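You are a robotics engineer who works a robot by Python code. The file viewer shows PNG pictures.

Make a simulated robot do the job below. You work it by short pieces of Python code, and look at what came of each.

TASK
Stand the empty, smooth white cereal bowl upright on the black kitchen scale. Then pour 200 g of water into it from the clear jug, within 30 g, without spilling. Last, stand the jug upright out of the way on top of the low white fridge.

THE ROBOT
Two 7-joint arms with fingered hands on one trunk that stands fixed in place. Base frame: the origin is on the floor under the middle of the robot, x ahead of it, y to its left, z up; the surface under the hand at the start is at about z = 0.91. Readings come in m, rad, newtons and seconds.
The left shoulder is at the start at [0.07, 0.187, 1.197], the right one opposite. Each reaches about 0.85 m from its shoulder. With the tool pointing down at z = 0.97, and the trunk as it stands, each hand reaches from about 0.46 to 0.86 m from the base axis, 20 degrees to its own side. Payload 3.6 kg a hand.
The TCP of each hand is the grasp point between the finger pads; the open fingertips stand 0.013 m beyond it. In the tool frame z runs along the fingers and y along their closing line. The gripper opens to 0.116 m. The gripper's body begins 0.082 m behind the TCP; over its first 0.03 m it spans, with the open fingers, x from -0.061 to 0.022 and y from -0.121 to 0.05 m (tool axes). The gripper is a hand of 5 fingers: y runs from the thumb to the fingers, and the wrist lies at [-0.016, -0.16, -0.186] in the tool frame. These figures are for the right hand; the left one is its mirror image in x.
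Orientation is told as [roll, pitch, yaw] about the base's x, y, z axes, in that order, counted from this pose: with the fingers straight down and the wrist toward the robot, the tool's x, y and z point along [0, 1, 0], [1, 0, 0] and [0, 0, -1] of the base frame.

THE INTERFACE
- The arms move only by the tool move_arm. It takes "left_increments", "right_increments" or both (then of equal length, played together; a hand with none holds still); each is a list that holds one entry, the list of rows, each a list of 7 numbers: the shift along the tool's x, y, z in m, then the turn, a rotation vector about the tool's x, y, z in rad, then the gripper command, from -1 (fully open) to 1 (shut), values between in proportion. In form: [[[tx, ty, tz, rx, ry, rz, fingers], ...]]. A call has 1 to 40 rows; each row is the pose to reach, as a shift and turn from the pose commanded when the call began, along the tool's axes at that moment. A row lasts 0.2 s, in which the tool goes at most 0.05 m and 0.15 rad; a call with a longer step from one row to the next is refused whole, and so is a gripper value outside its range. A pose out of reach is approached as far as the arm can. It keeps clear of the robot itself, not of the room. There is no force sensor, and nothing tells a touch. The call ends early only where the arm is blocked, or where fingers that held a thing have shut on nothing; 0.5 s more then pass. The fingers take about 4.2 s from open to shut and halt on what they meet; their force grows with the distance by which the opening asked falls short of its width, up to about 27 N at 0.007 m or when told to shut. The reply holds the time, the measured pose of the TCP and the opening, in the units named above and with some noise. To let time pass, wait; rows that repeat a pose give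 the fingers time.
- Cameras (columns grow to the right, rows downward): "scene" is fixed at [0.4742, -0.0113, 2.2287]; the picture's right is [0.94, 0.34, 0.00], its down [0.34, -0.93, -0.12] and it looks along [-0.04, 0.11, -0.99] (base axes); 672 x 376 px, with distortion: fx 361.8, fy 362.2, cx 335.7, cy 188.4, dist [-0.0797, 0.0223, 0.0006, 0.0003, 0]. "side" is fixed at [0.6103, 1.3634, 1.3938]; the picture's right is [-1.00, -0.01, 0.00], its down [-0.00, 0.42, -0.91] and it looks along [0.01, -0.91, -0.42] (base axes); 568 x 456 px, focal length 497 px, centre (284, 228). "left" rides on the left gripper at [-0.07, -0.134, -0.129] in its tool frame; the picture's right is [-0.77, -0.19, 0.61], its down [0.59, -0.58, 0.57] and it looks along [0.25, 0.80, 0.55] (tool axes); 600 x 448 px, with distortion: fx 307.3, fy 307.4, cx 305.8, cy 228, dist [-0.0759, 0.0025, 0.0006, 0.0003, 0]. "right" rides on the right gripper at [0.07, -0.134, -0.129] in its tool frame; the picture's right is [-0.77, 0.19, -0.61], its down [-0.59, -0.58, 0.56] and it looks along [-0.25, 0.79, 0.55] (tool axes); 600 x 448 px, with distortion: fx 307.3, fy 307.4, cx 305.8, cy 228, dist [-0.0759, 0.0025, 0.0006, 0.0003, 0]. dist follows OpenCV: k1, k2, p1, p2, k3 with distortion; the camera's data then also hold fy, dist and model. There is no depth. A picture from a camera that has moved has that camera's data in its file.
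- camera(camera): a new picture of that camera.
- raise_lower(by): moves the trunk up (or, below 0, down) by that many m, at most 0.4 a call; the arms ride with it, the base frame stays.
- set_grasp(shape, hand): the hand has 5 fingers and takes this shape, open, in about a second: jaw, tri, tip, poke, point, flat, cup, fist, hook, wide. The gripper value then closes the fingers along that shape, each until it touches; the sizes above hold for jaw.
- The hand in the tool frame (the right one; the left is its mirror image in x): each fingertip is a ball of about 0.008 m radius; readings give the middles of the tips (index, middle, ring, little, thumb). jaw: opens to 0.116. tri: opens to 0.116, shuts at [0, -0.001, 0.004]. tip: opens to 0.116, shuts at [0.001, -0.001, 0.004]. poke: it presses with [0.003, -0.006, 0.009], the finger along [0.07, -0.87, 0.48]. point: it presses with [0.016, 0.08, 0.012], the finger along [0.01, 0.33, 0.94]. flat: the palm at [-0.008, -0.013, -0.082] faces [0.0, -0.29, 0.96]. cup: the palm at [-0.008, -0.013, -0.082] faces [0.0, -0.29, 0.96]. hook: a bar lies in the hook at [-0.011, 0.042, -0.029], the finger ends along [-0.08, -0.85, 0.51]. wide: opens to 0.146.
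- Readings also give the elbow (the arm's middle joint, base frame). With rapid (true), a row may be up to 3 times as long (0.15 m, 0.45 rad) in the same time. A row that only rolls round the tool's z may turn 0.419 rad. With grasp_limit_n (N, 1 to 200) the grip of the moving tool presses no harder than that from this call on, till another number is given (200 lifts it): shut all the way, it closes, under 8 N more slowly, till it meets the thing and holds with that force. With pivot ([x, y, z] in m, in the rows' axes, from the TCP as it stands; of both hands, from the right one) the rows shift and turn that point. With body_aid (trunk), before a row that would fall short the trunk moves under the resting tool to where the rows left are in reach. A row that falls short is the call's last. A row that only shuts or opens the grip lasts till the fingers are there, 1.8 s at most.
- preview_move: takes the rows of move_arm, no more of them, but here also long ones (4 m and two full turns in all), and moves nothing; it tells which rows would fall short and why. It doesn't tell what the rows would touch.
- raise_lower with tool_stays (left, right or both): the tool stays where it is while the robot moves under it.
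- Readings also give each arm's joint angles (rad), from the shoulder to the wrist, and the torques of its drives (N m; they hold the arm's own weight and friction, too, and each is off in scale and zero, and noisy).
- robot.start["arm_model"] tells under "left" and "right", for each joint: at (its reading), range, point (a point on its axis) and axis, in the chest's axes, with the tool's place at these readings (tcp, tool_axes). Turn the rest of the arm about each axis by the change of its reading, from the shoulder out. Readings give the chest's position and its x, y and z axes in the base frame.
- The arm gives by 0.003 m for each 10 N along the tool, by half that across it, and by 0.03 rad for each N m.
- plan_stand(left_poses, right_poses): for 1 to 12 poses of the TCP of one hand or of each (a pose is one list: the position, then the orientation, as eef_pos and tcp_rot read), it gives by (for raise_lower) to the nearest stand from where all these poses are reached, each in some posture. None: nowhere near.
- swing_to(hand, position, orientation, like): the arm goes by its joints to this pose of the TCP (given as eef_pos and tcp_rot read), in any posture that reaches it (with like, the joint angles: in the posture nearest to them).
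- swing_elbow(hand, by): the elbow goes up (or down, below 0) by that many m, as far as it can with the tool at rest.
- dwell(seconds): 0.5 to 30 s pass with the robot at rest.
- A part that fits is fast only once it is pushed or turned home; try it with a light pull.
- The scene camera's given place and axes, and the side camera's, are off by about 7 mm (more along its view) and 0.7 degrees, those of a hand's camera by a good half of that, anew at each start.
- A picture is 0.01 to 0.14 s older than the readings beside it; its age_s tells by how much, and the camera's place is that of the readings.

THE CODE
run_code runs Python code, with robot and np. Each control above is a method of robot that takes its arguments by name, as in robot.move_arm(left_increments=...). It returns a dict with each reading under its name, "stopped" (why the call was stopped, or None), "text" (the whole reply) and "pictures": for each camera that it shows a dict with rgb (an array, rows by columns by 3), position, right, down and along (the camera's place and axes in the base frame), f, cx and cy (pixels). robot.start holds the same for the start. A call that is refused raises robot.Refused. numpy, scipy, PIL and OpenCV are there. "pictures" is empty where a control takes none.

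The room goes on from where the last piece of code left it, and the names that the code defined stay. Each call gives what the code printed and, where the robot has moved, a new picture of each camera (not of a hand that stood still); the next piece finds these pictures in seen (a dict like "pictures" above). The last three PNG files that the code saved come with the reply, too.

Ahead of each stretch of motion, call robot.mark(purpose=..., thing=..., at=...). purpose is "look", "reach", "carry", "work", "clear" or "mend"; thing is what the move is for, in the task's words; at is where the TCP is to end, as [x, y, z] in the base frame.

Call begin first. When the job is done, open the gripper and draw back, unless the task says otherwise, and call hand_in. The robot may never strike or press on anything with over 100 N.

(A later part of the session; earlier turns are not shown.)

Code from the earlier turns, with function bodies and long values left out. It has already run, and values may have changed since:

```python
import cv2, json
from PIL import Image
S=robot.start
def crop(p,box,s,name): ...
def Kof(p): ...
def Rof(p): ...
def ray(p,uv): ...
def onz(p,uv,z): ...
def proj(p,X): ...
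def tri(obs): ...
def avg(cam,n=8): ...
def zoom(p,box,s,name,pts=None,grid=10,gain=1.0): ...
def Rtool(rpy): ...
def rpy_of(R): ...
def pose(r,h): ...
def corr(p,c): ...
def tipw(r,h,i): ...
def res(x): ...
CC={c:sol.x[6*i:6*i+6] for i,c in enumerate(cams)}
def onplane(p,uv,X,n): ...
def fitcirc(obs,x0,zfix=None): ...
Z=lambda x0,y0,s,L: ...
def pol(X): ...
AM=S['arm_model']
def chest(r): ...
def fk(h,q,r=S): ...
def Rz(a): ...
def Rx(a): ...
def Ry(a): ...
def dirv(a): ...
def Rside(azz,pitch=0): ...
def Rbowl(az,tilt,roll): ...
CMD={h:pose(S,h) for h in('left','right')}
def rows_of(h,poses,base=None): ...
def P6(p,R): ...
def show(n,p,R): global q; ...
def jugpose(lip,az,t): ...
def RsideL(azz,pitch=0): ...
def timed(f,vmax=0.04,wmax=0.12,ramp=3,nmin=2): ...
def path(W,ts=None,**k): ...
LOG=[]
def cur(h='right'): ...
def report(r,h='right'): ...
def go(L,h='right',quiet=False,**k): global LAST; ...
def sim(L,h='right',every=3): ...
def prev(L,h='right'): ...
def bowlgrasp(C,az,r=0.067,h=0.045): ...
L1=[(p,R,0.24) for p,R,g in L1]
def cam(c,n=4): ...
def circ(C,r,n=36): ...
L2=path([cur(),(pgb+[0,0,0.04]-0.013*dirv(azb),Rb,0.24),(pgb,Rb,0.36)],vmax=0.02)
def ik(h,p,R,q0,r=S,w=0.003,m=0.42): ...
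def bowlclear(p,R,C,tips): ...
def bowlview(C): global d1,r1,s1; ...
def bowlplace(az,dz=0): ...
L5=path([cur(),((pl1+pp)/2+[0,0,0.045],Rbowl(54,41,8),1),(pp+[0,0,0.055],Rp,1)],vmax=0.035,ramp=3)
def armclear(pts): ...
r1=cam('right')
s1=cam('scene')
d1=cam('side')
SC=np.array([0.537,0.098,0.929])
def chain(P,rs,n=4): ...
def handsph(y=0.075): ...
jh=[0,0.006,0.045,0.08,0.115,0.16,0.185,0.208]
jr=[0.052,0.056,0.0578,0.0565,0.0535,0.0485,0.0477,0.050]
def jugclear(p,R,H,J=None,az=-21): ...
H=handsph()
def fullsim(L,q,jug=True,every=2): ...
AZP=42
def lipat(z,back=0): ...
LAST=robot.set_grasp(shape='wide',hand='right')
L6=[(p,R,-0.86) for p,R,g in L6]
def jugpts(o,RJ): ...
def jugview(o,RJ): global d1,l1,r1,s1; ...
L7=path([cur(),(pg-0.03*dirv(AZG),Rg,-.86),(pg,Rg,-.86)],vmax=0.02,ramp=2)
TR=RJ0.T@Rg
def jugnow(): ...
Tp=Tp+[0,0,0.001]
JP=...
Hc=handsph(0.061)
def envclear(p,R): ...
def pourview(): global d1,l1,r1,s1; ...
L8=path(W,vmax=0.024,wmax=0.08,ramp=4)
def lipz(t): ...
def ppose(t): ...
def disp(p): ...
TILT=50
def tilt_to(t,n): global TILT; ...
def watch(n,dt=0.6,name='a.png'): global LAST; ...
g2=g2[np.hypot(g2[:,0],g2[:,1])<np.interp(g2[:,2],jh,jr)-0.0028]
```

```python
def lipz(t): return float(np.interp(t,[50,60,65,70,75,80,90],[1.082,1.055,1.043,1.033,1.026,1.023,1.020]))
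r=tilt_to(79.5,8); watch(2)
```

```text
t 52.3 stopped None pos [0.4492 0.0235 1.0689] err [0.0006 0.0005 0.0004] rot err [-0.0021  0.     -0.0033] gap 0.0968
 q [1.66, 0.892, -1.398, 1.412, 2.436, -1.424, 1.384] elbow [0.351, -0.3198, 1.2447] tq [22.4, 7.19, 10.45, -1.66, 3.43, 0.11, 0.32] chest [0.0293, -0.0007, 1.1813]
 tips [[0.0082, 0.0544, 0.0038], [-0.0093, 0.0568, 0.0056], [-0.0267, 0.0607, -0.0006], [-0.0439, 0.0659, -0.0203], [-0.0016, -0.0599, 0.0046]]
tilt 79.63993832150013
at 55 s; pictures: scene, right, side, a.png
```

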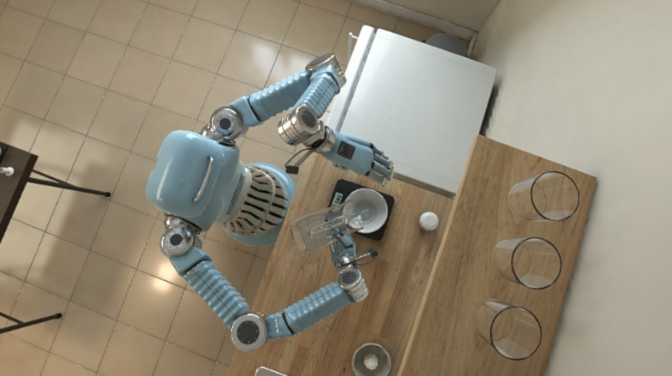

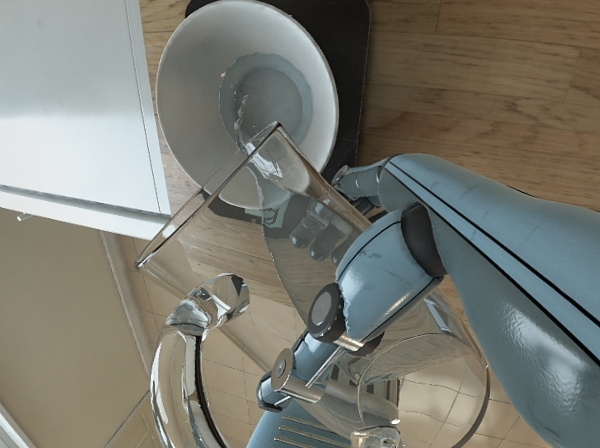

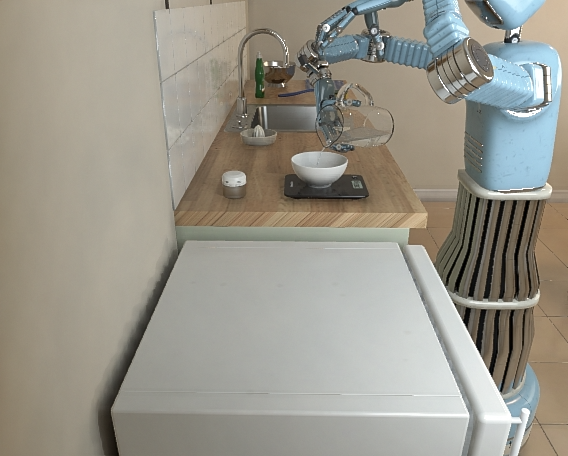

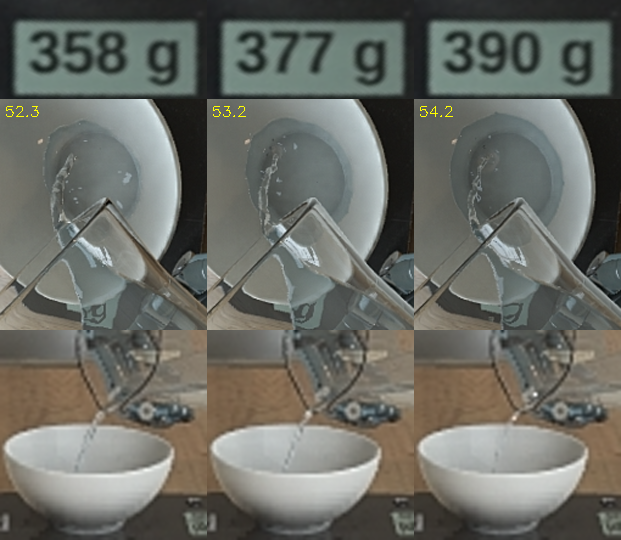

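```python
watch(0,name='b.png'); r=tilt_to(82.5,8); watch(2,0.5)
```

```text
tilt 79.63993832150013
t 58.9 stopped None pos [0.4499 0.0245 1.0717] err [-0.0005 -0.0002 -0.0004] rot err [ 0.0024  0.002  -0.0034] gap 0.0968
 q [1.674, 0.857, -1.407, 1.358, 2.45, -1.478, 1.403] elbow [0.3537, -0.3131, 1.2465] tq [22.25, 6.38, 10.03, -1.93, 3.27, -0.17, 0.36] chest [0.0292, -0.0006, 1.1813]
 tips [[0.0082, 0.0544, 0.0038], [-0.0093, 0.0568, 0.0056], [-0.0267, 0.0607, -0.0006], [-0.0439, 0.0659, -0.0203], [-0.0016, -0.0599, 0.0046]]
tilt 82.4930936949512
at 61 s; pictures: scene, right, side, b.png, a.png
```

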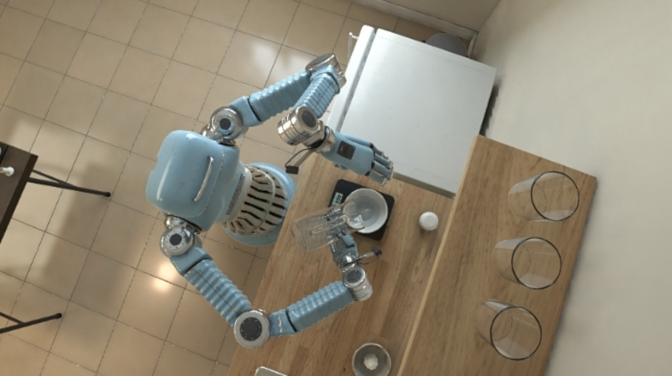

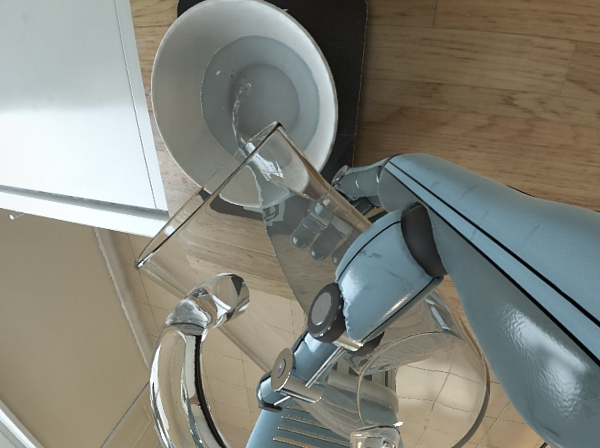

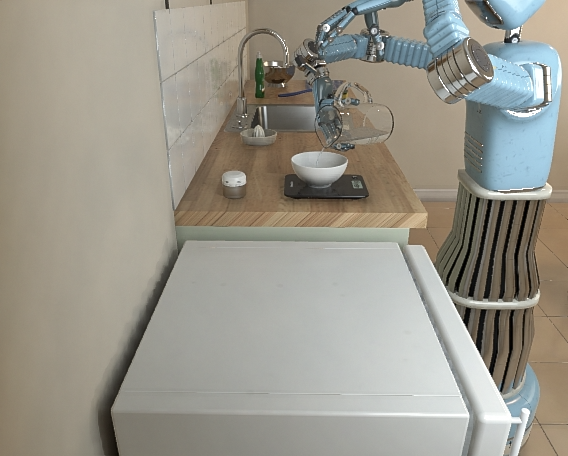

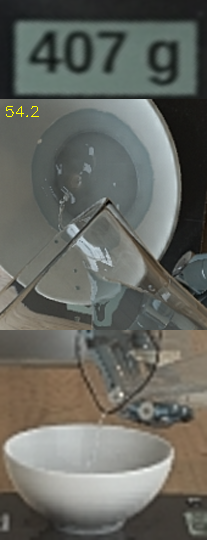

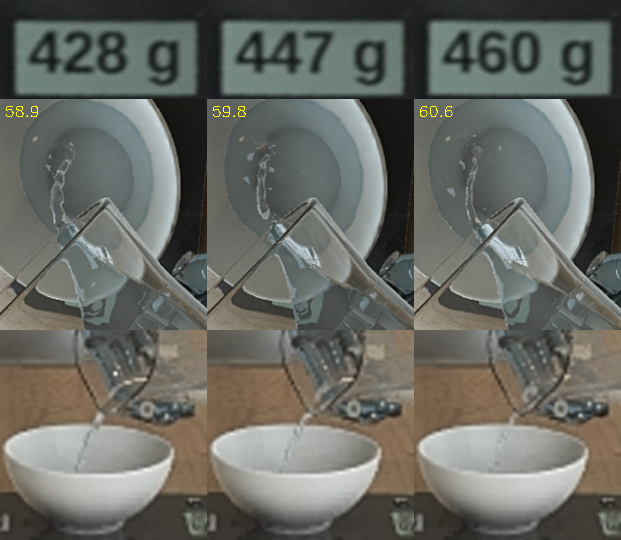

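```python
watch(0,name='b.png'); r=tilt_to(84.4,6); watch(2,0.5)
```

```text
tilt 82.4930936949512
t 65.0 stopped None pos [0.4521 0.026  1.0756] err [0.0004 0.0002 0.0011] rot err [0.0012 0.0013 0.0002] gap 0.0968
 q [1.688, 0.834, -1.412, 1.321, 2.459, -1.513, 1.421] elbow [0.3578, -0.305, 1.2467] tq [21.57, 6.61, 9.79, -1.89, 3.09, -0.13, 0.31] chest [0.0293, -0.0004, 1.1813]
 tips [[0.0082, 0.0544, 0.0038], [-0.0093, 0.0568, 0.0056], [-0.0267, 0.0607, -0.0006], [-0.0439, 0.0659, -0.0203], [-0.0013, -0.0601, 0.0048]]
tilt 84.41125561277988
at 67 s; pictures: scene, side, b.png, a.png
```

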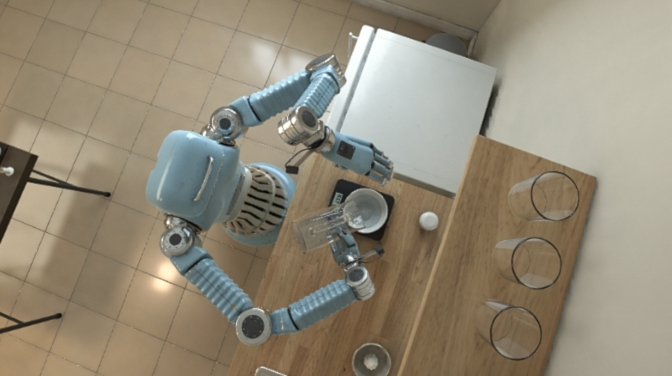

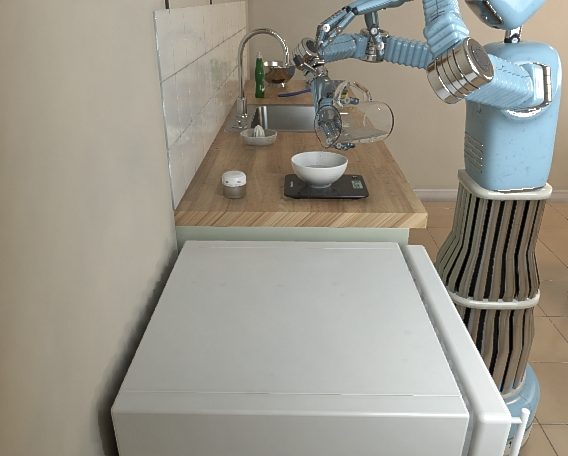

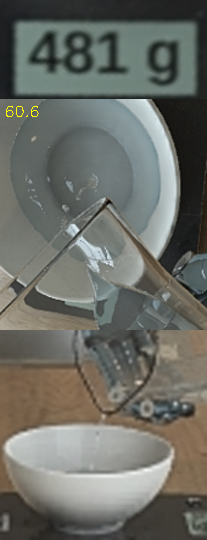

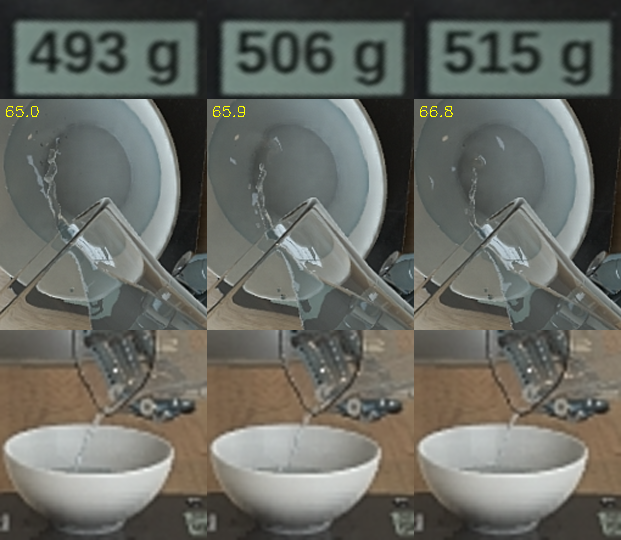

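```python
watch(0,name='b.png')
robot.mark(purpose='work',thing='end the pour from the clear jug',at=ppose(52)[0].tolist())
r=tilt_to(52,12); watch(0)
```

```text
tilt 84.41125561277988
t 72.4 stopped None pos [0.4341 0.013  1.0746] err [ 0.0008 -0.0003 -0.0005] rot err [-0.0003  0.0032 -0.0031] gap 0.0967
 q [1.466, 1.155, -1.251, 1.792, 2.367, -1.007, 1.14] elbow [0.2998, -0.3972, 1.2237] tq [18.4, 6.98, 11.53, -0.83, 2.72, 1.17, 0.37] chest [0.0292, -0.0006, 1.1828]
 tips [[0.0091, 0.0529, 0.0043], [-0.0093, 0.0568, 0.0056], [-0.0267, 0.0607, -0.0006], [-0.0439, 0.0659, -0.0203], [-0.0018, -0.0605, 0.0054]]
tilt 52.14742268747546
at 72 s; pictures: scene, right, side, b.png, a.png
```

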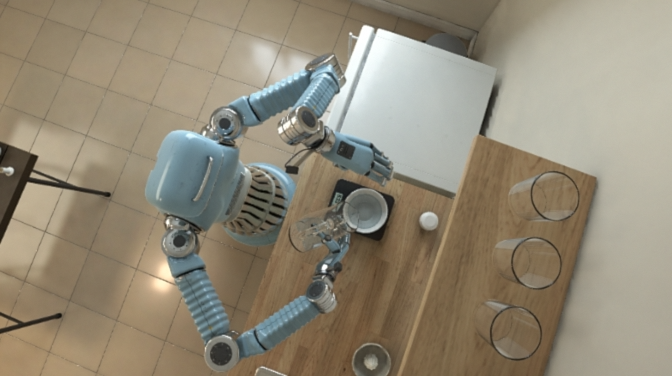

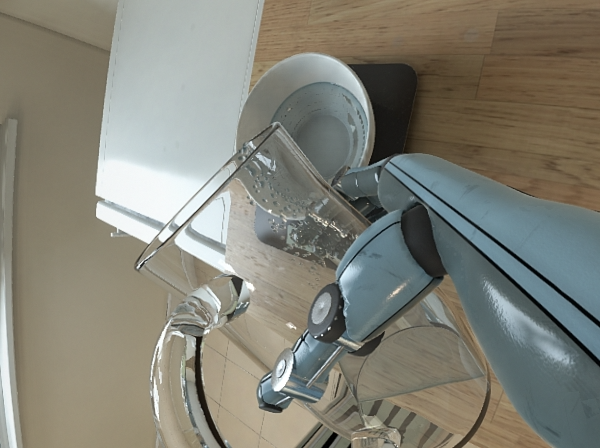

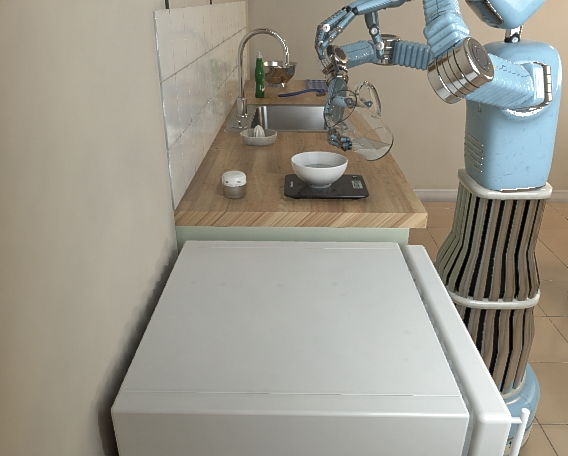

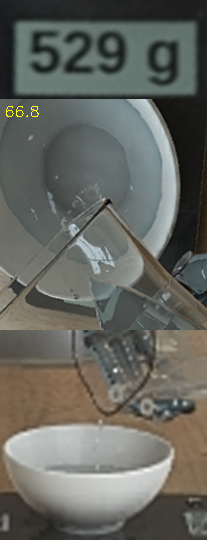

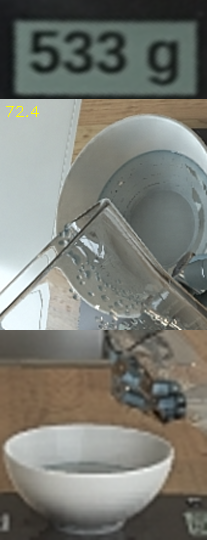

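```python
def jugat(o,az,t=0):
    RJ=Rz(az)@Ry(t); return np.array(o)+RJ@Tp,RJ@TR
def seg(a,b,r0,r1_,n=10): return np.array([[*(a+(b-a)*s),r0+(r1_-r0)*s] for s in np.linspace(0,1,n)])
PL=fk('left',LAST['left_joint angles'],LAST)[2]
HL=handsph(0.066)*[-1,1,1,1]
LA=np.r_[seg(PL[1],PL[3],.055,.07),seg(PL[3],PL[5],.06,.05),np.c_[CMD['left'][0]+HL[:,:3]@CMD['left'][1].T,HL[:,3]]]
def fridgesim(L,q,held=True,every=2,J=None,az=0):
    for i,(p,R,g) in enumerate(L):
        q,e=ik('right',p,R,q); P=fk('right',q)[2]; A=np.r_[seg(P[2],P[3],.055,.07),seg(P[3],P[5],.055,.05)]
        RJ=R@TR.T;o=p-RJ@Tp
        X=np.r_[A,np.c_[p+Hc[:,:3]@R.T,Hc[:,3]]]
        if held: X=np.r_[X,np.c_[o+JP@RJ.T,np.zeros(len(JP))]]
        la=(np.linalg.norm(X[:,None,:3]-LA[None,:,:3],axis=2)-X[:,3:]-LA[None,:,3]).min()
        D=A[:,:3]-SC; b=(np.hypot(np.maximum(0,np.hypot(D[:,0],D[:,1])-0.076),np.maximum(0,D[:,2]-0.068))-A[:,3]).min()
        if i%every==0 or i==len(L)-1: print(i,p.round(3),'e%.4f'%e,q.round(2),'elb',P[3].round(2),'wr',P[5].round(2),'ctr %.3f bowl %.3f left %.3f'%(armclear(P),b,la),envclear(p,R)[:3] if held else np.round(jugclear(p,R,H,J,az),3))
    return q
FJ=np.array([0.49,0.425,0.85]); AZF=4
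W=[cur(),(*jugat([0.375,-0.025,0.985],36,18),1),(*jugat([0.378,0.05,0.978],26,0),1),(*jugat([0.39,0.16,0.975],16),1),(*jugat([0.45,0.325,0.955],8),1),(*jugat(FJ+[-0.004,-0.012,0.055],AZF),1),(*jugat(FJ+[0,0,0.025],AZF),1)]
L9=path(W,vmax=0.026,wmax=0.09,ramp=3)
pf,Rf=jugat(FJ,AZF)
q=fridgesim(L9+[(pf,Rf,1)],np.array(LAST['right_joint angles']))
prev(L9+[(pf,Rf,1)])
```

```text
0 [0.433 0.013 1.076] e0.0000 [ 1.46  1.16 -1.25  1.8   2.37 -1.    1.13] elb [ 0.3  -0.4   1.22] wr [ 0.49 -0.18  1.21] ctr 0.251 bowl 0.252 left 0.146 [0.024 0.048 0.046]
2 [0.429 0.009 1.085] e0.0000 [ 1.41  1.23 -1.2   1.89  2.36 -0.89  1.08] elb [ 0.28 -0.42  1.22] wr [ 0.47 -0.2   1.21] ctr 0.249 bowl 0.264 left 0.140 [0.035 0.047 0.049]
4 [0.421 0.006 1.097] e0.0000 [ 1.32  1.32 -1.14  2.01  2.36 -0.73  0.98] elb [ 0.26 -0.44  1.22] wr [ 0.44 -0.21  1.2 ] ctr 0.245 bowl 0.277 left 0.133 [0.047 0.041 0.053]
6 [0.412 0.005 1.104] e0.0000 [ 1.19  1.38 -1.06  2.12  2.38 -0.56  0.85] elb [ 0.23 -0.46  1.21] wr [ 0.41 -0.23  1.19] ctr 0.237 bowl 0.283 left 0.128 [0.058 0.037 0.056]
8 [0.4   0.007 1.106] e0.0000 [ 1.04  1.41 -0.97  2.24  2.38 -0.37  0.71] elb [ 0.21 -0.47  1.19] wr [ 0.38 -0.23  1.17] ctr 0.214 bowl 0.285 left 0.127 [0.059 0.037 0.058]
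10 [0.383 0.031 1.106] e0.0001 [ 1.16  1.44 -1.23  2.4   2.28  0.01  0.67] elb [ 0.22 -0.46  1.21] wr [ 0.33 -0.21  1.14] ctr 0.191 bowl 0.275 left 0.112 [0.049 0.04  0.062]
12 [0.377 0.07  1.105] e0.0001 [ 1.38  1.3  -1.55  2.49  2.47  0.42  0.37] elb [ 0.26 -0.43  1.22] wr [ 0.3  -0.16  1.12] ctr 0.171 bowl 0.252 left 0.089 [0.031 0.045 0.067]
14 [0.383 0.121 1.104] e0.0001 [ 1.59  1.06 -1.73  2.49  2.64  0.75  0.3 ] elb [ 0.32 -0.37  1.23] wr [ 0.29 -0.11  1.12] ctr 0.170 bowl 0.223 left 0.074 [0.023 0.044 0.066]
16 [0.391 0.171 1.102] e0.0000 [ 1.74  0.81 -1.81  2.42  2.76  1.01  0.34] elb [ 0.36 -0.3   1.25] wr [ 0.28 -0.05  1.12] ctr 0.168 bowl 0.199 left 0.081 [0.029 0.042 0.064]
18 [0.404 0.219 1.099] e0.0000 [ 1.84  0.61 -1.83  2.29  2.85  1.1   0.42] elb [ 0.37 -0.23  1.27] wr [0.29 0.   1.12] ctr 0.165 bowl 0.174 left 0.079 [0.044 0.039 0.061]
20 [0.423 0.266 1.094] e0.0100 [ 1.99  0.42 -1.94  2.11  2.86  1.14  0.63] elb [ 0.37 -0.16  1.29] wr [0.3  0.05 1.1 ] ctr 0.151 bowl 0.143 left 0.090 [0.065 0.039 0.056]
22 [0.443 0.312 1.087] e0.0192 [ 1.51  0.33 -1.53  1.91  2.86  1.03  0.06] elb [ 0.38 -0.17  1.14] wr [0.31 0.1  1.08] ctr 0.130 bowl 0.119 left 0.083 [0.076 0.07  0.048]
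24 [0.461 0.357 1.075] e0.0125 [ 0.99 -0.03 -1.04  1.69  2.86  0.89 -0.71] elb [ 0.3  -0.12  0.99] wr [0.31 0.16 1.08] ctr 0.017 bowl 0.111 left 0.082 [0.091 0.11  0.062]
26 [0.479 0.399 1.053] e0.0000 [ 0.98 -0.18 -0.97  1.44  2.84  0.78 -0.79] elb [ 0.28 -0.07  0.99] wr [0.33 0.2  1.07] ctr 0.017 bowl 0.102 left 0.076 [0.109 0.104 0.091]
28 [0.49  0.427 1.019] e0.0000 [ 1.02 -0.26 -1.01  1.21  2.69  0.69 -0.6 ] elb [ 0.27 -0.05  1.  ] wr [0.34 0.23 1.03] ctr 0.028 bowl 0.098 left 0.091 [0.118 0.082 0.074]
30 [0.492 0.432 1.003] e0.0000 [ 1.05 -0.26 -1.06  1.15  2.65  0.67 -0.49] elb [ 0.27 -0.04  1.01] wr [0.34 0.24 1.02] ctr 0.032 bowl 0.096 left 0.102 [0.117 0.071 0.058]
31 [0.492 0.432 0.978] e0.0000 [ 1.03 -0.27 -1.1   1.08  2.56  0.63 -0.39] elb [ 0.27 -0.04  1.  ] wr [0.34 0.24 0.99] ctr 0.028 bowl 0.097 left 0.123 [0.115 0.055 0.033]
32 every row is in reach
right fingertips at the last pose, as now bent (base frame): [[0.545, 0.44, 0.986], [0.549, 0.438, 0.968], [0.553, 0.43, 0.951], [0.559, 0.408, 0.938], [0.432, 0.433, 0.975]]
at 72 s; pictures: scene, side
```

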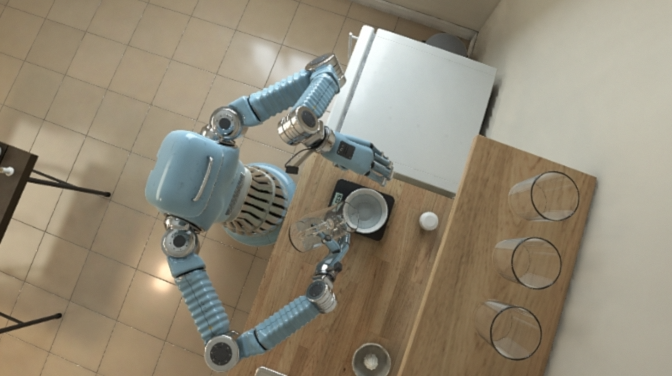

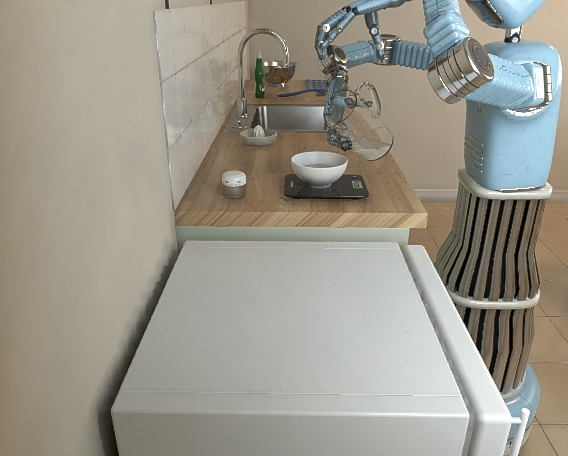

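```python
import time
m_=AM['right']; AX=np.array(m_['axis']);AX/=np.linalg.norm(AX,axis=1)[:,None]; PT=np.array(m_['point']); AT=np.array(m_['at']); LO,HI=np.array(m_['range']).T
KX=[np.array([[0,-a[2],a[1]],[a[2],0,-a[0]],[-a[1],a[0],0]]) for a in AX]; TA=np.array(m_['tool_axes']).T; TC=np.array(m_['tcp'])
def fkj(q,dz=0):
    t,R=chest(S); t=t+[0,0,dz]; P=np.zeros((7,3));A=np.zeros((7,3))
    for i in range(7):
        P[i]=R@PT[i]+t;A[i]=R@AX[i];d=q[i]-AT[i]
        Ri=np.eye(3)+np.sin(d)*KX[i]+(1-np.cos(d))*KX[i]@KX[i]; t=R@(PT[i]-Ri@PT[i])+t;R=R@Ri
    p=R@TC+t; return p,R@TA,P,np.r_[np.cross(A,p-P).T,A.T]
def track(L,q,m=0.3,k=0.3,dz=0):
    Q=[];PP=[]
    for p,R,g in L:
        for it in range(4):
            a,B,P,J=fkj(q,dz);E=R@B.T;e=np.r_[p-a,0.5*np.array([E[2,1]-E[1,2],E[0,2]-E[2,0],E[1,0]-E[0,1]])]
            Ji=J.T@np.linalg.inv(J@J.T+1e-6*np.eye(6)); z=k*(np.maximum(0,LO+m-q)-np.maximum(0,q-HI+m))*(it<2)
            q=q+Ji@e+(z-Ji@(J@z))
        Q.append(q);PP.append(P)
    return np.array(Q),np.array(PP)
byt={round(l['time'],1):np.array(l['right_joint angles']) for l in LOG}
tests=[(L1,np.array(S['right_joint angles']),byt[3.0]),(L2,np.array([-0.812,1.171,0.682,1.976,2.857,-1.04,-1.517]),byt[6.8]),(L5,byt[15.5],byt[19.4]),(L6,byt[24.8],byt[29.7]),(L7,byt[29.7],byt[31.4]),(L8,byt[35.7],byt[42.4])]
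for m,k in((0.3,0),(0.3,0.3),(0.3,1),(0.45,0.3),(0.6,0.1),(0.6,0.3)):
    print(m,k,[round(float(track(Lx,q0,m,k)[1][-1][3][2]-fkj(q1)[2][3][2]),3) for Lx,q0,q1 in tests])
qn=np.array(LAST['right_joint angles'])
def jugat(o,az,t=0,lean=0):
    RJ=Rz(az)@Rx(lean)@Ry(t); return np.array(o)+Rz(az)@Ry(t)@Tp,RJ@TR
def mk(azs,lean,zs,FJ):
    W=[cur(),(*jugat([0.38,-0.025,0.985],azs[0],18),1),(*jugat([0.378,0.05,zs[0]],azs[1],0,lean*.6),1),(*jugat([0.385,0.16,zs[1]],azs[2],0,lean),1),(*jugat([0.43,0.32,zs[2]],azs[3],0,lean),1),(*jugat(FJ+[-0.004,-0.012,0.055],azs[4],0,lean*.2),1),(*jugat(FJ+[0,0,0.025],azs[4]),1)]
    return path(W,vmax=0.026,wmax=0.09,ramp=3)+[(*jugat(FJ,azs[4]),1)]
for azs in((42,42,42,30,10),(42,42,35,15,0),(40,32,20,0,-10),(45,50,50,38,20)):
  for lean in(0,10,18):
    Lx=mk(azs,lean,(0.975,0.968,0.945),FJ)
    for dz in(0,0.08):
        q0=qn if dz==0 else track([cur()]*3,qn,dz=dz)[0][-1]
        Q,PP=track(Lx,q0,dz=dz)
        print(azs,lean,dz,'margin',np.minimum(Q-LO,HI-Q).min(0).round(2),'step %.2f'%np.abs(np.diff(Q,axis=0)).max(),'ctr %.3f'%min(armclear(P) for P in PP),'elb',PP[::6,3,2].round(2))
```

```text
0.3 0 [-0.014, 0.065, -0.001, 0.001, -0.005, 0.012]
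0.3 0.3 [-0.007, 0.023, -0.001, 0.001, -0.003, 0.004]
0.3 1 [-0.001, 0.006, -0.001, 0.001, 0.0, -0.004]
0.45 0.3 [0.005, -0.005, -0.006, 0.003, 0.008, -0.016]
0.6 0.1 [0.003, 0.01, -0.022, 0.004, 0.006, -0.017]
0.6 0.3 [0.023, -0.034, -0.042, 0.007, 0.019, -0.041]
(42, 42, 42, 30, 10) 0 0 margin [ 1.2   0.26  0.81  0.29 -0.06  1.01  1.87] step 0.14 ctr 0.043 elb [1.22 1.19 1.13 1.2  1.2  1.12]
(42, 42, 42, 30, 10) 0 0.08 margin [1.55 0.13 0.93 0.4  0.22 1.11 1.98] step 0.15 ctr 0.043 elb [1.27 1.23 1.14 1.18 1.18 1.12]
(42, 42, 42, 30, 10) 10 0 margin [1.4  0.27 0.98 0.31 0.03 1.01 1.87] step 0.12 ctr 0.043 elb [1.22 1.19 1.09 1.11 1.13 1.09]
(42, 42, 42, 30, 10) 10 0.08 margin [1.64 0.13 1.14 0.43 0.35 1.11 1.98] step 0.17 ctr 0.043 elb [1.27 1.23 1.1  1.09 1.11 1.1 ]
(42, 42, 42, 30, 10) 18 0 margin [1.51 0.27 1.09 0.33 0.08 1.01 1.87] step 0.11 ctr 0.043 elb [1.22 1.19 1.06 1.04 1.07 1.09]
(42, 42, 42, 30, 10) 18 0.08 margin [1.64 0.1  1.26 0.45 0.36 1.11 1.97] step 0.22 ctr 0.043 elb [1.27 1.23 1.09 1.04 1.05 1.09]
(42, 42, 35, 15, 0) 0 0 margin [ 1.18  0.18  0.82  0.25 -0.17  0.99  1.87] step 0.21 ctr 0.043 elb [1.22 1.19 1.14 1.23 1.2  1.08]
(42, 42, 35, 15, 0) 0 0.08 margin [1.57 0.05 0.92 0.37 0.12 1.09 1.98] step 0.18 ctr 0.043 elb [1.27 1.23 1.14 1.2  1.16 1.11]
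(42, 42, 35, 15, 0) 10 0 margin [ 1.47  0.18  1.04  0.29 -0.02  1.01  1.87] step 0.16 ctr 0.043 elb [1.22 1.19 1.09 1.13 1.12 1.06]
(42, 42, 35, 15, 0) 10 0.08 margin [1.64 0.04 1.1  0.43 0.31 1.11 1.98] step 0.17 ctr 0.043 elb [1.27 1.23 1.11 1.11 1.1  1.1 ]
(42, 42, 35, 15, 0) 18 0 margin [1.51 0.16 1.2  0.31 0.1  1.01 1.87] step 0.14 ctr 0.043 elb [1.22 1.19 1.07 1.06 1.05 1.06]
(42, 42, 35, 15, 0) 18 0.08 margin [1.64 0.02 1.26 0.45 0.36 1.11 1.97] step 0.15 ctr 0.043 elb [1.27 1.23 1.09 1.04 1.03 1.08]
(40, 32, 20, 0, -10) 0 0 margin [ 1.23  0.05  0.81  0.07 -0.19  0.67  1.87] step 0.38 ctr 0.048 elb [1.22 1.2  1.22 1.23 1.14 1.05]
(40, 32, 20, 0, -10) 0 0.08 margin [ 1.64 -0.1   0.95  0.2   0.11  0.8   1.97] step 0.33 ctr 0.049 elb [1.27 1.23 1.2  1.17 1.12 1.11]
(40, 32, 20, 0, -10) 10 0 margin [1.51 0.04 1.03 0.11 0.06 0.74 1.87] step 0.21 ctr 0.047 elb [1.22 1.2  1.14 1.12 1.08 1.05]
(40, 32, 20, 0, -10) 10 0.08 margin [ 1.64 -0.11  1.12  0.26  0.36  0.97  1.97] step 0.20 ctr 0.049 elb [1.27 1.23 1.12 1.09 1.07 1.1 ]
(40, 32, 20, 0, -10) 18 0 margin [1.51 0.04 1.18 0.14 0.17 0.86 1.87] step 0.21 ctr 0.046 elb [1.22 1.2  1.09 1.05 1.03 1.05]
(40, 32, 20, 0, -10) 18 0.08 margin [ 1.63 -0.12  1.26  0.31  0.43  1.11  1.97] step 0.19 ctr 0.043 elb [1.27 1.23 1.09 1.03 1.02 1.09]
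(45, 50, 50, 38, 20) 0 0 margin [1.28 0.31 0.85 0.41 0.18 1.01 1.87] step 0.11 ctr 0.043 elb [1.22 1.19 1.1  1.15 1.18 1.12]
(45, 50, 50, 38, 20) 0 0.08 margin [1.63 0.16 1.06 0.5  0.4  1.11 1.98] step 0.34 ctr 0.043 elb [1.27 1.22 1.13 1.14 1.16 1.1 ]
(45, 50, 50, 38, 20) 10 0 margin [1.43 0.32 0.99 0.43 0.2  1.01 1.87] step 0.12 ctr 0.043 elb [1.22 1.19 1.08 1.08 1.12 1.09]
(45, 50, 50, 38, 20) 10 0.08 margin [1.64 0.08 1.26 0.52 0.35 1.11 1.79] step 1.43 ctr 0.012 elb [1.27 1.22 1.1  1.08 1.09 1.02]
(45, 50, 50, 38, 20) 18 0 margin [1.51 0.31 1.07 0.44 0.21 1.01 1.87] step 0.12 ctr 0.043 elb [1.22 1.19 1.06 1.03 1.06 1.1 ]
(45, 50, 50, 38, 20) 18 0.08 margin [ 1.64 -0.03  1.26  0.53  0.31  1.11  1.98] step 0.45 ctr 0.043 elb [1.27 1.22 1.09 1.05 1.05 1.08]
at 72 s; pictures: none, as the robot has not moved
```

```python
def fridgesim(L,q,held=True,every=2,J=None,az=0,k=1):
    Q,PP=track(L,q,0.3,k)
    for i,(p,R,g) in enumerate(L):
        q=Q[i];P=PP[i]; A=np.r_[seg(P[2],P[3],.055,.07),seg(P[3],P[5],.055,.05)]
        RJ=R@TR.T;o=p-RJ@Tp
        X=np.r_[A,np.c_[p+Hc[:,:3]@R.T,Hc[:,3]]]
        if held: X=np.r_[X,np.c_[o+JP@RJ.T,np.zeros(len(JP))]]
        la=(np.linalg.norm(X[:,None,:3]-LA[None,:,:3],axis=2)-X[:,3:]-LA[None,:,3]).min()
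        D=X[:,:3]-SC; b=(np.hypot(np.maximum(0,np.hypot(D[:,0],D[:,1])-0.076),np.maximum(0,D[:,2]-0.068))-X[:,3]).min()
        if i%every==0 or i==len(L)-1: print(i,p.round(3),q.round(2),'elb',P[3].round(2),'wr',P[5].round(2),'ctr %.3f bowl %.3f left %.3f'%(armclear(P),b,la),envclear(p,R)[1:3] if held else np.round(jugclear(p,R,H,J,az),3))
    return q
FJ=np.array([0.465,0.435,0.85]); AZF=17
W=[cur(),(*jugat([0.38,-0.025,0.985],45,18),1),(*jugat([0.374,0.05,0.975],50),1),(*jugat([0.372,0.16,0.968],51),1),(*jugat([0.398,0.32,0.945],40),1),(*jugat(FJ+[-0.012,-0.016,0.052],AZF+4),1),(*jugat(FJ+[0,0,0.025],AZF),1)]
L9=path(W,vmax=0.026,wmax=0.09,ramp=3); pf,Rf=jugat(FJ,AZF)
q=fridgesim(L9+[(pf,Rf,1)],qn)
prev(L9+[(pf,Rf,1)])
```

```text
0 [0.433 0.013 1.076] [ 1.46  1.16 -1.24  1.8   2.37 -1.    1.13] elb [ 0.3  -0.4   1.22] wr [ 0.49 -0.18  1.21] ctr 0.250 bowl 0.022 left 0.146 [0.048 0.047]
2 [0.43  0.011 1.086] [ 1.41  1.2  -1.19  1.85  2.38 -0.93  1.04] elb [ 0.29 -0.41  1.22] wr [ 0.48 -0.2   1.21] ctr 0.245 bowl 0.032 left 0.138 [0.045 0.049]
4 [0.422 0.01  1.098] [ 1.31  1.26 -1.11  1.93  2.42 -0.81  0.88] elb [ 0.27 -0.43  1.21] wr [ 0.46 -0.21  1.2 ] ctr 0.234 bowl 0.041 left 0.129 [0.04  0.053]
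6 [0.411 0.009 1.105] [ 1.17  1.29 -1.01  2.01  2.46 -0.71  0.7 ] elb [ 0.25 -0.44  1.19] wr [ 0.44 -0.22  1.19] ctr 0.217 bowl 0.052 left 0.124 [0.037 0.057]
8 [0.397 0.013 1.105] [ 1.01  1.27 -0.9   2.06  2.52 -0.63  0.48] elb [ 0.24 -0.45  1.16] wr [ 0.42 -0.23  1.16] ctr 0.191 bowl 0.054 left 0.122 [0.037 0.059]
10 [0.374 0.042 1.103] [ 0.91  1.17 -0.84  2.12  2.51 -0.54  0.31] elb [ 0.24 -0.44  1.12] wr [ 0.41 -0.2   1.13] ctr 0.151 bowl 0.045 left 0.107 [0.04  0.062]
12 [0.369 0.088 1.101] [ 0.96  1.03 -0.92  2.1   2.43 -0.44  0.3 ] elb [ 0.27 -0.41  1.1 ] wr [ 0.41 -0.16  1.12] ctr 0.131 bowl 0.032 left 0.083 [0.04  0.062]
14 [0.368 0.139 1.098] [ 1.1   0.92 -1.07  2.06  2.35 -0.32  0.38] elb [ 0.31 -0.37  1.11] wr [ 0.41 -0.1   1.11] ctr 0.136 bowl 0.036 left 0.081 [0.037 0.059]
16 [0.369 0.191 1.093] [ 1.25  0.81 -1.23  2.02  2.29 -0.15  0.47] elb [ 0.34 -0.33  1.13] wr [ 0.4  -0.05  1.11] ctr 0.153 bowl 0.053 left 0.085 [0.033 0.055]
18 [0.375 0.242 1.087] [ 1.42  0.69 -1.42  1.96  2.29  0.08  0.55] elb [ 0.36 -0.29  1.16] wr [ 0.39 -0.    1.1 ] ctr 0.153 bowl 0.060 left 0.080 [0.028 0.049]
20 [0.386 0.292 1.08 ] [ 1.55  0.54 -1.54  1.85  2.36  0.24  0.56] elb [ 0.38 -0.23  1.17] wr [0.39 0.05 1.1 ] ctr 0.145 bowl 0.061 left 0.065 [0.052 0.041]
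22 [0.4   0.341 1.069] [ 1.64  0.37 -1.62  1.72  2.47  0.39  0.55] elb [ 0.38 -0.18  1.19] wr [0.38 0.1  1.09] ctr 0.134 bowl 0.068 left 0.063 [0.093 0.046]
24 [0.424 0.385 1.055] [ 1.7   0.21 -1.69  1.57  2.62  0.54  0.53] elb [ 0.38 -0.12  1.19] wr [0.37 0.14 1.07] ctr 0.120 bowl 0.070 left 0.079 [0.093 0.077]
26 [0.45  0.423 1.032] [ 1.73  0.02 -1.75  1.36  2.73  0.65  0.54] elb [ 0.36 -0.07  1.18] wr [0.37 0.19 1.05] ctr 0.098 bowl 0.075 left 0.101 [0.074 0.088]
28 [0.464 0.441 1.006] [ 1.68 -0.09 -1.77  1.2   2.76  0.67  0.51] elb [ 0.34 -0.04  1.15] wr [0.36 0.22 1.02] ctr 0.072 bowl 0.074 left 0.109 [0.056 0.062]
30 [0.465 0.442 0.978] [ 1.58 -0.13 -1.75  1.11  2.67  0.65  0.5 ] elb [ 0.34 -0.04  1.12] wr [0.36 0.22 0.99] ctr 0.043 bowl 0.066 left 0.131 [0.034 0.033]
31 every row is in reach
right fingertips at the last pose, as now bent (base frame): [[0.515, 0.462, 0.986], [0.519, 0.461, 0.968], [0.526, 0.454, 0.951], [0.536, 0.434, 0.938], [0.406, 0.43, 0.975]]
at 72 s; pictures: scene, side
```

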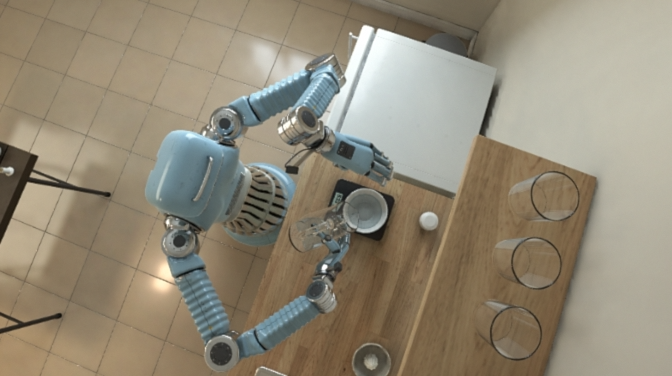

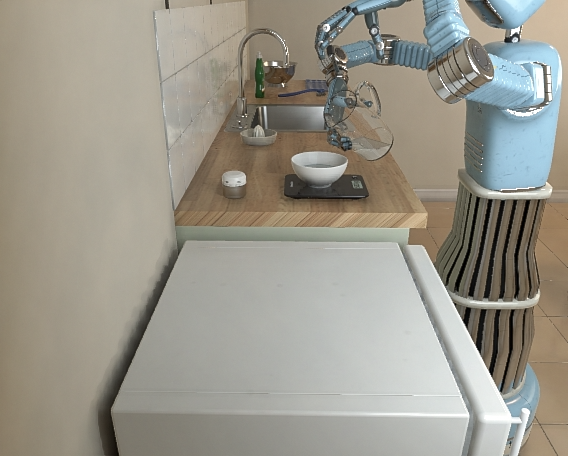

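```python
FJ=np.array([0.462,0.435,0.85]); AZF=21
W=[cur(),(*jugat([0.38,-0.025,0.987],45,18),1),(*jugat([0.374,0.05,0.977],50),1),(*jugat([0.372,0.16,0.97],52),1),(*jugat([0.398,0.32,0.945],43),1),(*jugat(FJ+[-0.012,-0.016,0.05],AZF+5),1),(*jugat(FJ+[0,0,0.022],AZF),1)]
L9=path(W,vmax=0.026,wmax=0.09,ramp=3); pf,Rf=jugat(FJ,AZF)
q=fridgesim(L9+[(pf,Rf,1)],qn,every=5)
robot.mark(purpose='carry',thing='clear jug',at=pf.tolist())
r=go(L9)
def frview():
    global r1,s1,d1
    o,RJ=jugnow(); print('base',o); r1=cam('right',2); d1=cam('side',4); s1=cam('scene',3); pts=jugpts(o,RJ)
    zoom(r1,(100,60,520,448),2.2,'a.png',proj(r1,pts),grid=20)
    zoom(d1,(280,130,460,320),6,'b.png',proj(d1,pts),grid=20)
    zoom(s1,(290,60,440,250),5,'c.png',proj(s1,pts),grid=20)
frview()
```

```text
0 [0.433 0.013 1.076] [ 1.46  1.16 -1.24  1.8   2.37 -1.    1.13] elb [ 0.3  -0.4   1.22] wr [ 0.49 -0.18  1.21] ctr 0.250 bowl 0.022 left 0.146 [0.048 0.047]
5 [0.417 0.009 1.104] [ 1.25  1.28 -1.06  1.97  2.44 -0.76  0.8 ] elb [ 0.26 -0.44  1.2 ] wr [ 0.45 -0.22  1.2 ] ctr 0.227 bowl 0.049 left 0.125 [0.039 0.057]
10 [0.374 0.042 1.105] [ 0.91  1.17 -0.84  2.12  2.51 -0.54  0.31] elb [ 0.24 -0.44  1.12] wr [ 0.41 -0.2   1.13] ctr 0.152 bowl 0.045 left 0.105 [0.042 0.064]
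15 [0.368 0.165 1.098] [ 1.16  0.84 -1.11  2.01  2.33 -0.3   0.4 ] elb [ 0.32 -0.35  1.11] wr [ 0.41 -0.08  1.11] ctr 0.137 bowl 0.043 left 0.081 [0.037 0.059]
20 [0.386 0.292 1.08 ] [ 1.48  0.53 -1.46  1.81  2.31  0.12  0.55] elb [ 0.38 -0.24  1.16] wr [0.4  0.05 1.1 ] ctr 0.146 bowl 0.060 left 0.065 [0.052 0.042]
25 [0.435 0.405 1.043] [ 1.65  0.13 -1.66  1.42  2.56  0.46  0.54] elb [ 0.37 -0.1   1.17] wr [0.39 0.16 1.06] ctr 0.109 bowl 0.058 left 0.094 [0.079 0.095]
30 [0.461 0.442 0.978] [ 1.56 -0.11 -1.73  1.1   2.56  0.56  0.56] elb [ 0.34 -0.05  1.12] wr [0.37 0.21 0.99] ctr 0.043 bowl 0.055 left 0.137 [0.025 0.033]
t 79.0 stopped None pos [0.4613 0.4421 0.9987] err [-0.0002 -0.0001 -0.0009] rot err [-0.001   0.005  -0.0011] gap 0.096
 q [1.525, -0.068, -1.614, 1.168, 2.655, 0.531, 0.36] elbow [0.3409, -0.0593, 1.116] tq [19.28, 2.82, 11.29, 0.87, -1.71, 1.88, 0.29] chest [0.0301, 0.0005, 1.1834]
 tips [[0.0081, 0.0533, 0.0052], [-0.0108, 0.0563, 0.005], [-0.0265, 0.0616, 0.0002], [-0.0449, 0.066, -0.0204], [-0.0018, -0.0605, 0.0054]]
base [0.4612 0.4348 0.8712]
at 79 s; pictures: scene, right, side, a.png, b.png, c.png
```

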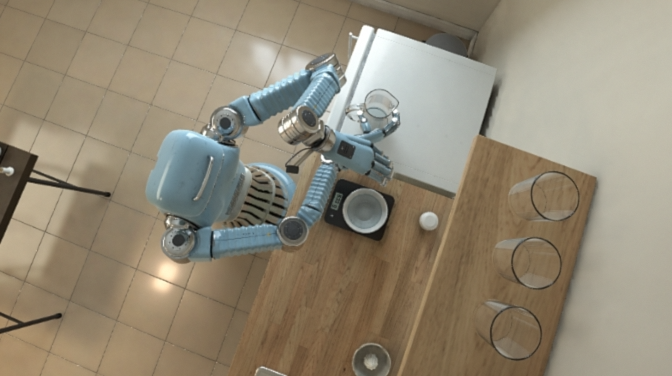

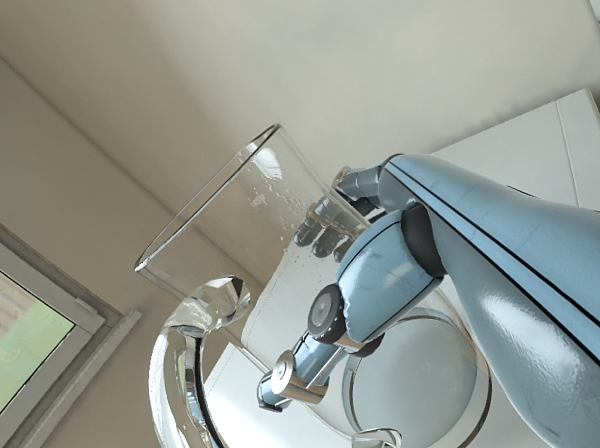

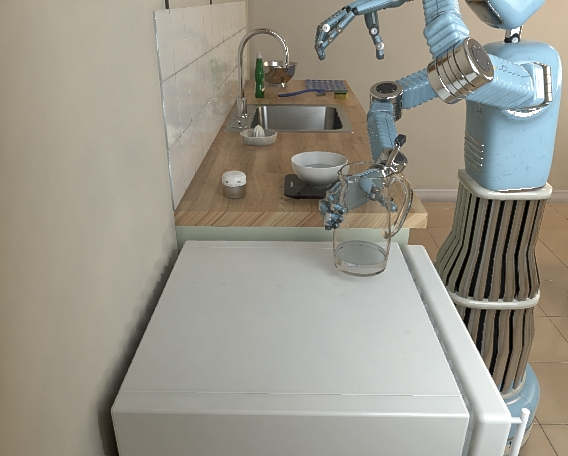

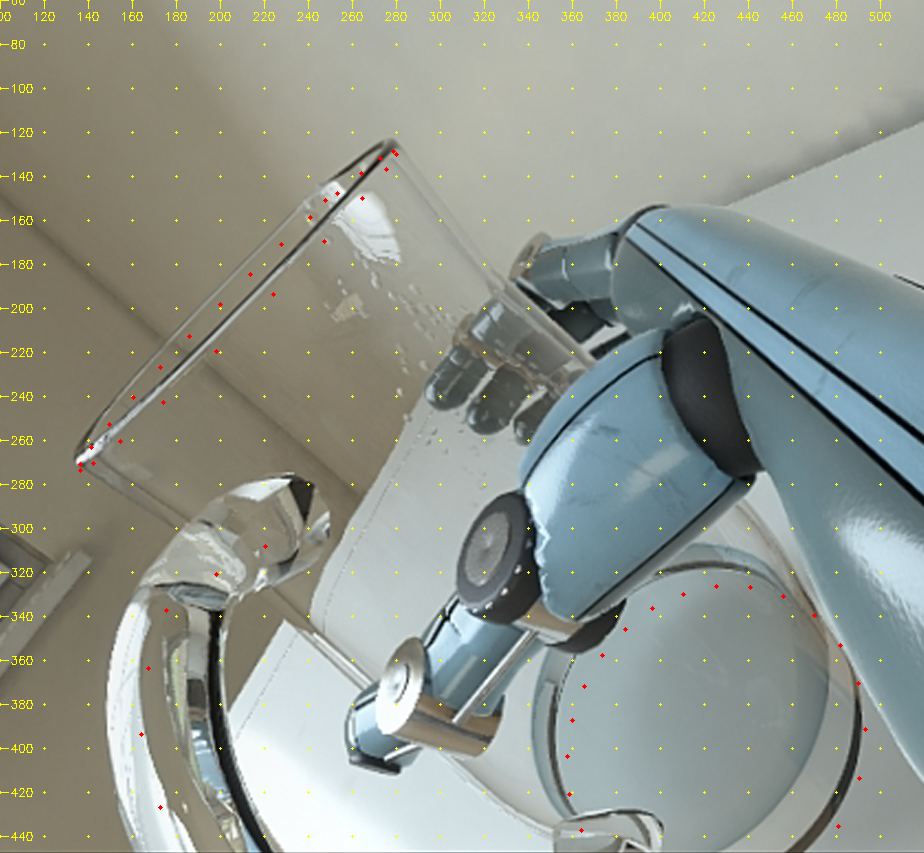

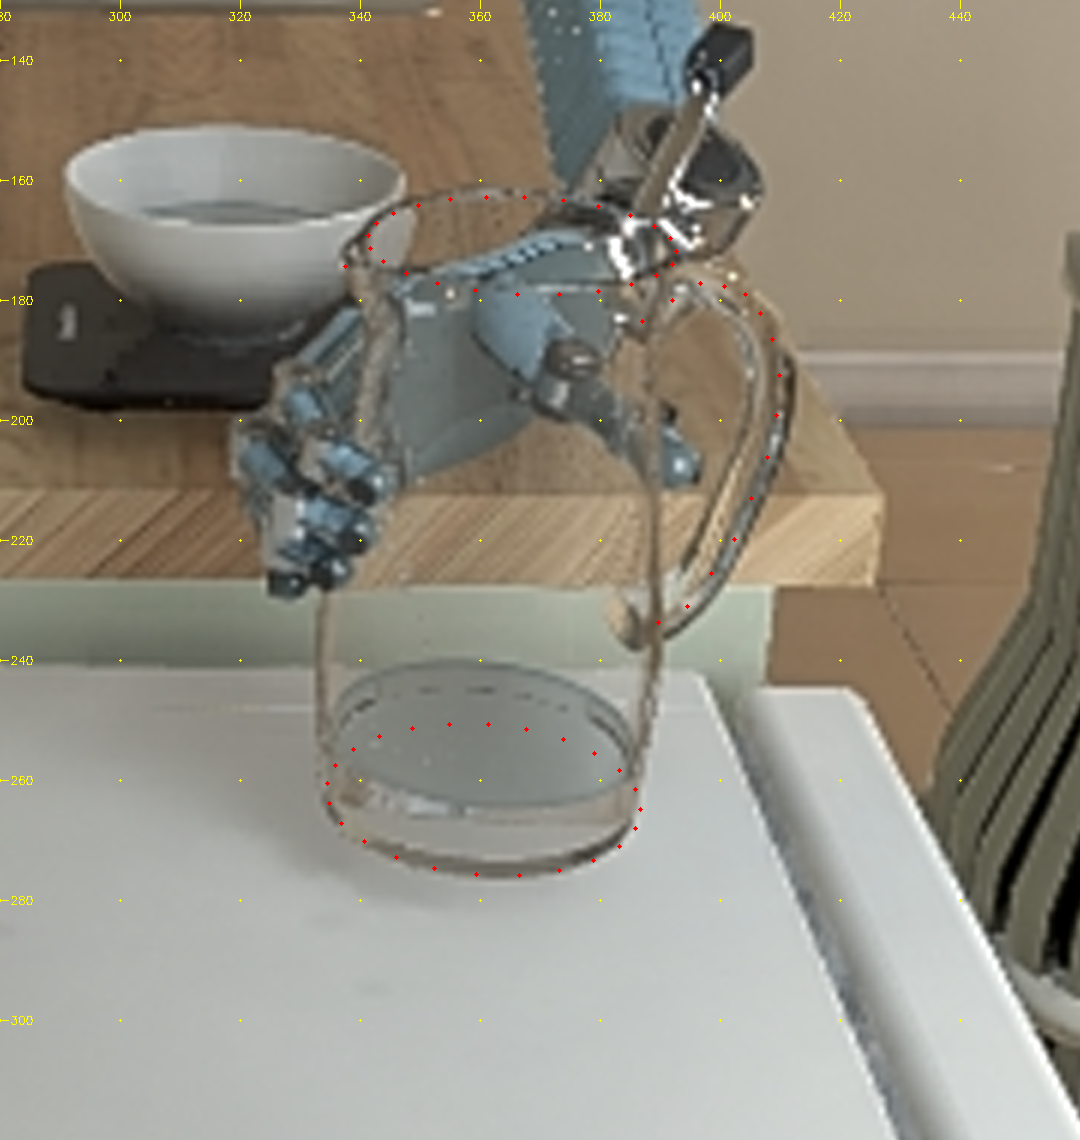

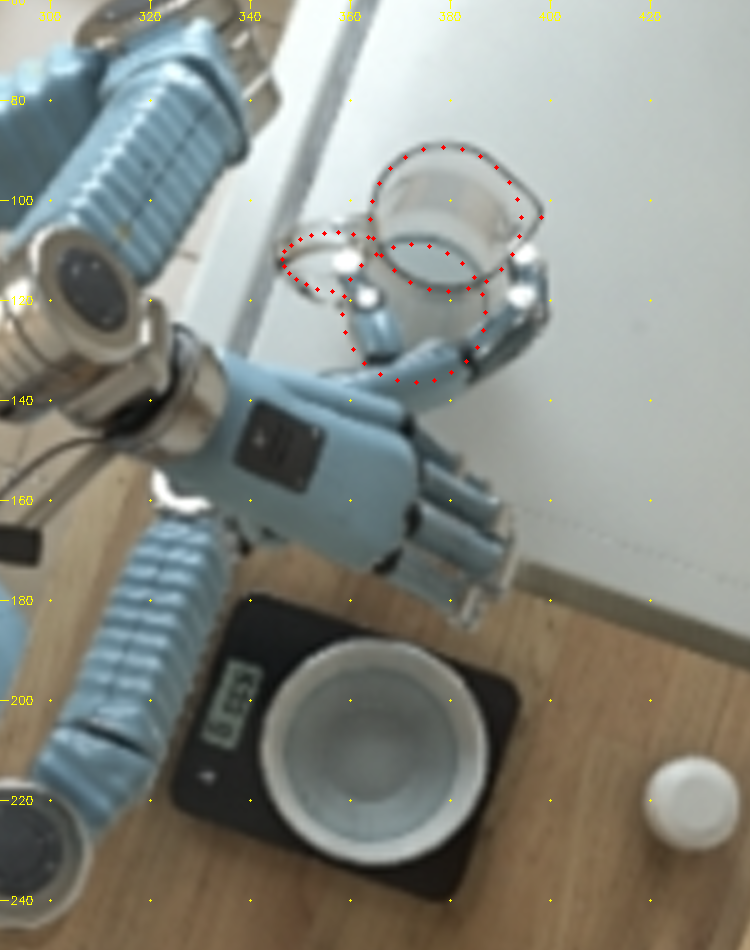

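```python
pf2=pf+[0,0,-0.002]
r=go([(pf2+[0,0,z],Rf,1) for z in(0.021,0.015,0.009,0.005,0.002,0.0)]); frview()
def extforce(r,tq):
    J=fkj(np.array(r['right_joint angles']))[3]; return J[2]
print('dtau per N', extforce(r,None), np.array(LOG[-1]['right_joint torques'])-LOG[-2]['right_joint torques'])
```

```text
t 80.5 stopped None pos [0.4619 0.4429 0.9783] err [0.0004 0.0007 0.0028] rot err [-0.0007  0.004  -0.0011] gap 0.0959
 q [1.464, -0.096, -1.611, 1.112, 2.573, 0.51, 0.38] elbow [0.3405, -0.0567, 1.0973] tq [16.75, 1.65, 6.81, 0.06, -0.78, 1.14, 0.08] chest [0.0296, 0.0001, 1.183]
 tips [[0.0093, 0.053, 0.0039], [-0.0108, 0.0563, 0.005], [-0.027, 0.06, -0.0005], [-0.0444, 0.066, -0.0202], [-0.0012, -0.0601, 0.0046]]
base [0.4619 0.4356 0.8508]
dtau per N [ 0.4095 -0.0095  0.4298  0.0493 -0.076   0.1148  0.0329] [-2.53 -1.17 -4.48 -0.81  0.93 -0.74 -0.21]
at 81 s; pictures: scene, right, side, a.png, b.png, c.png
```

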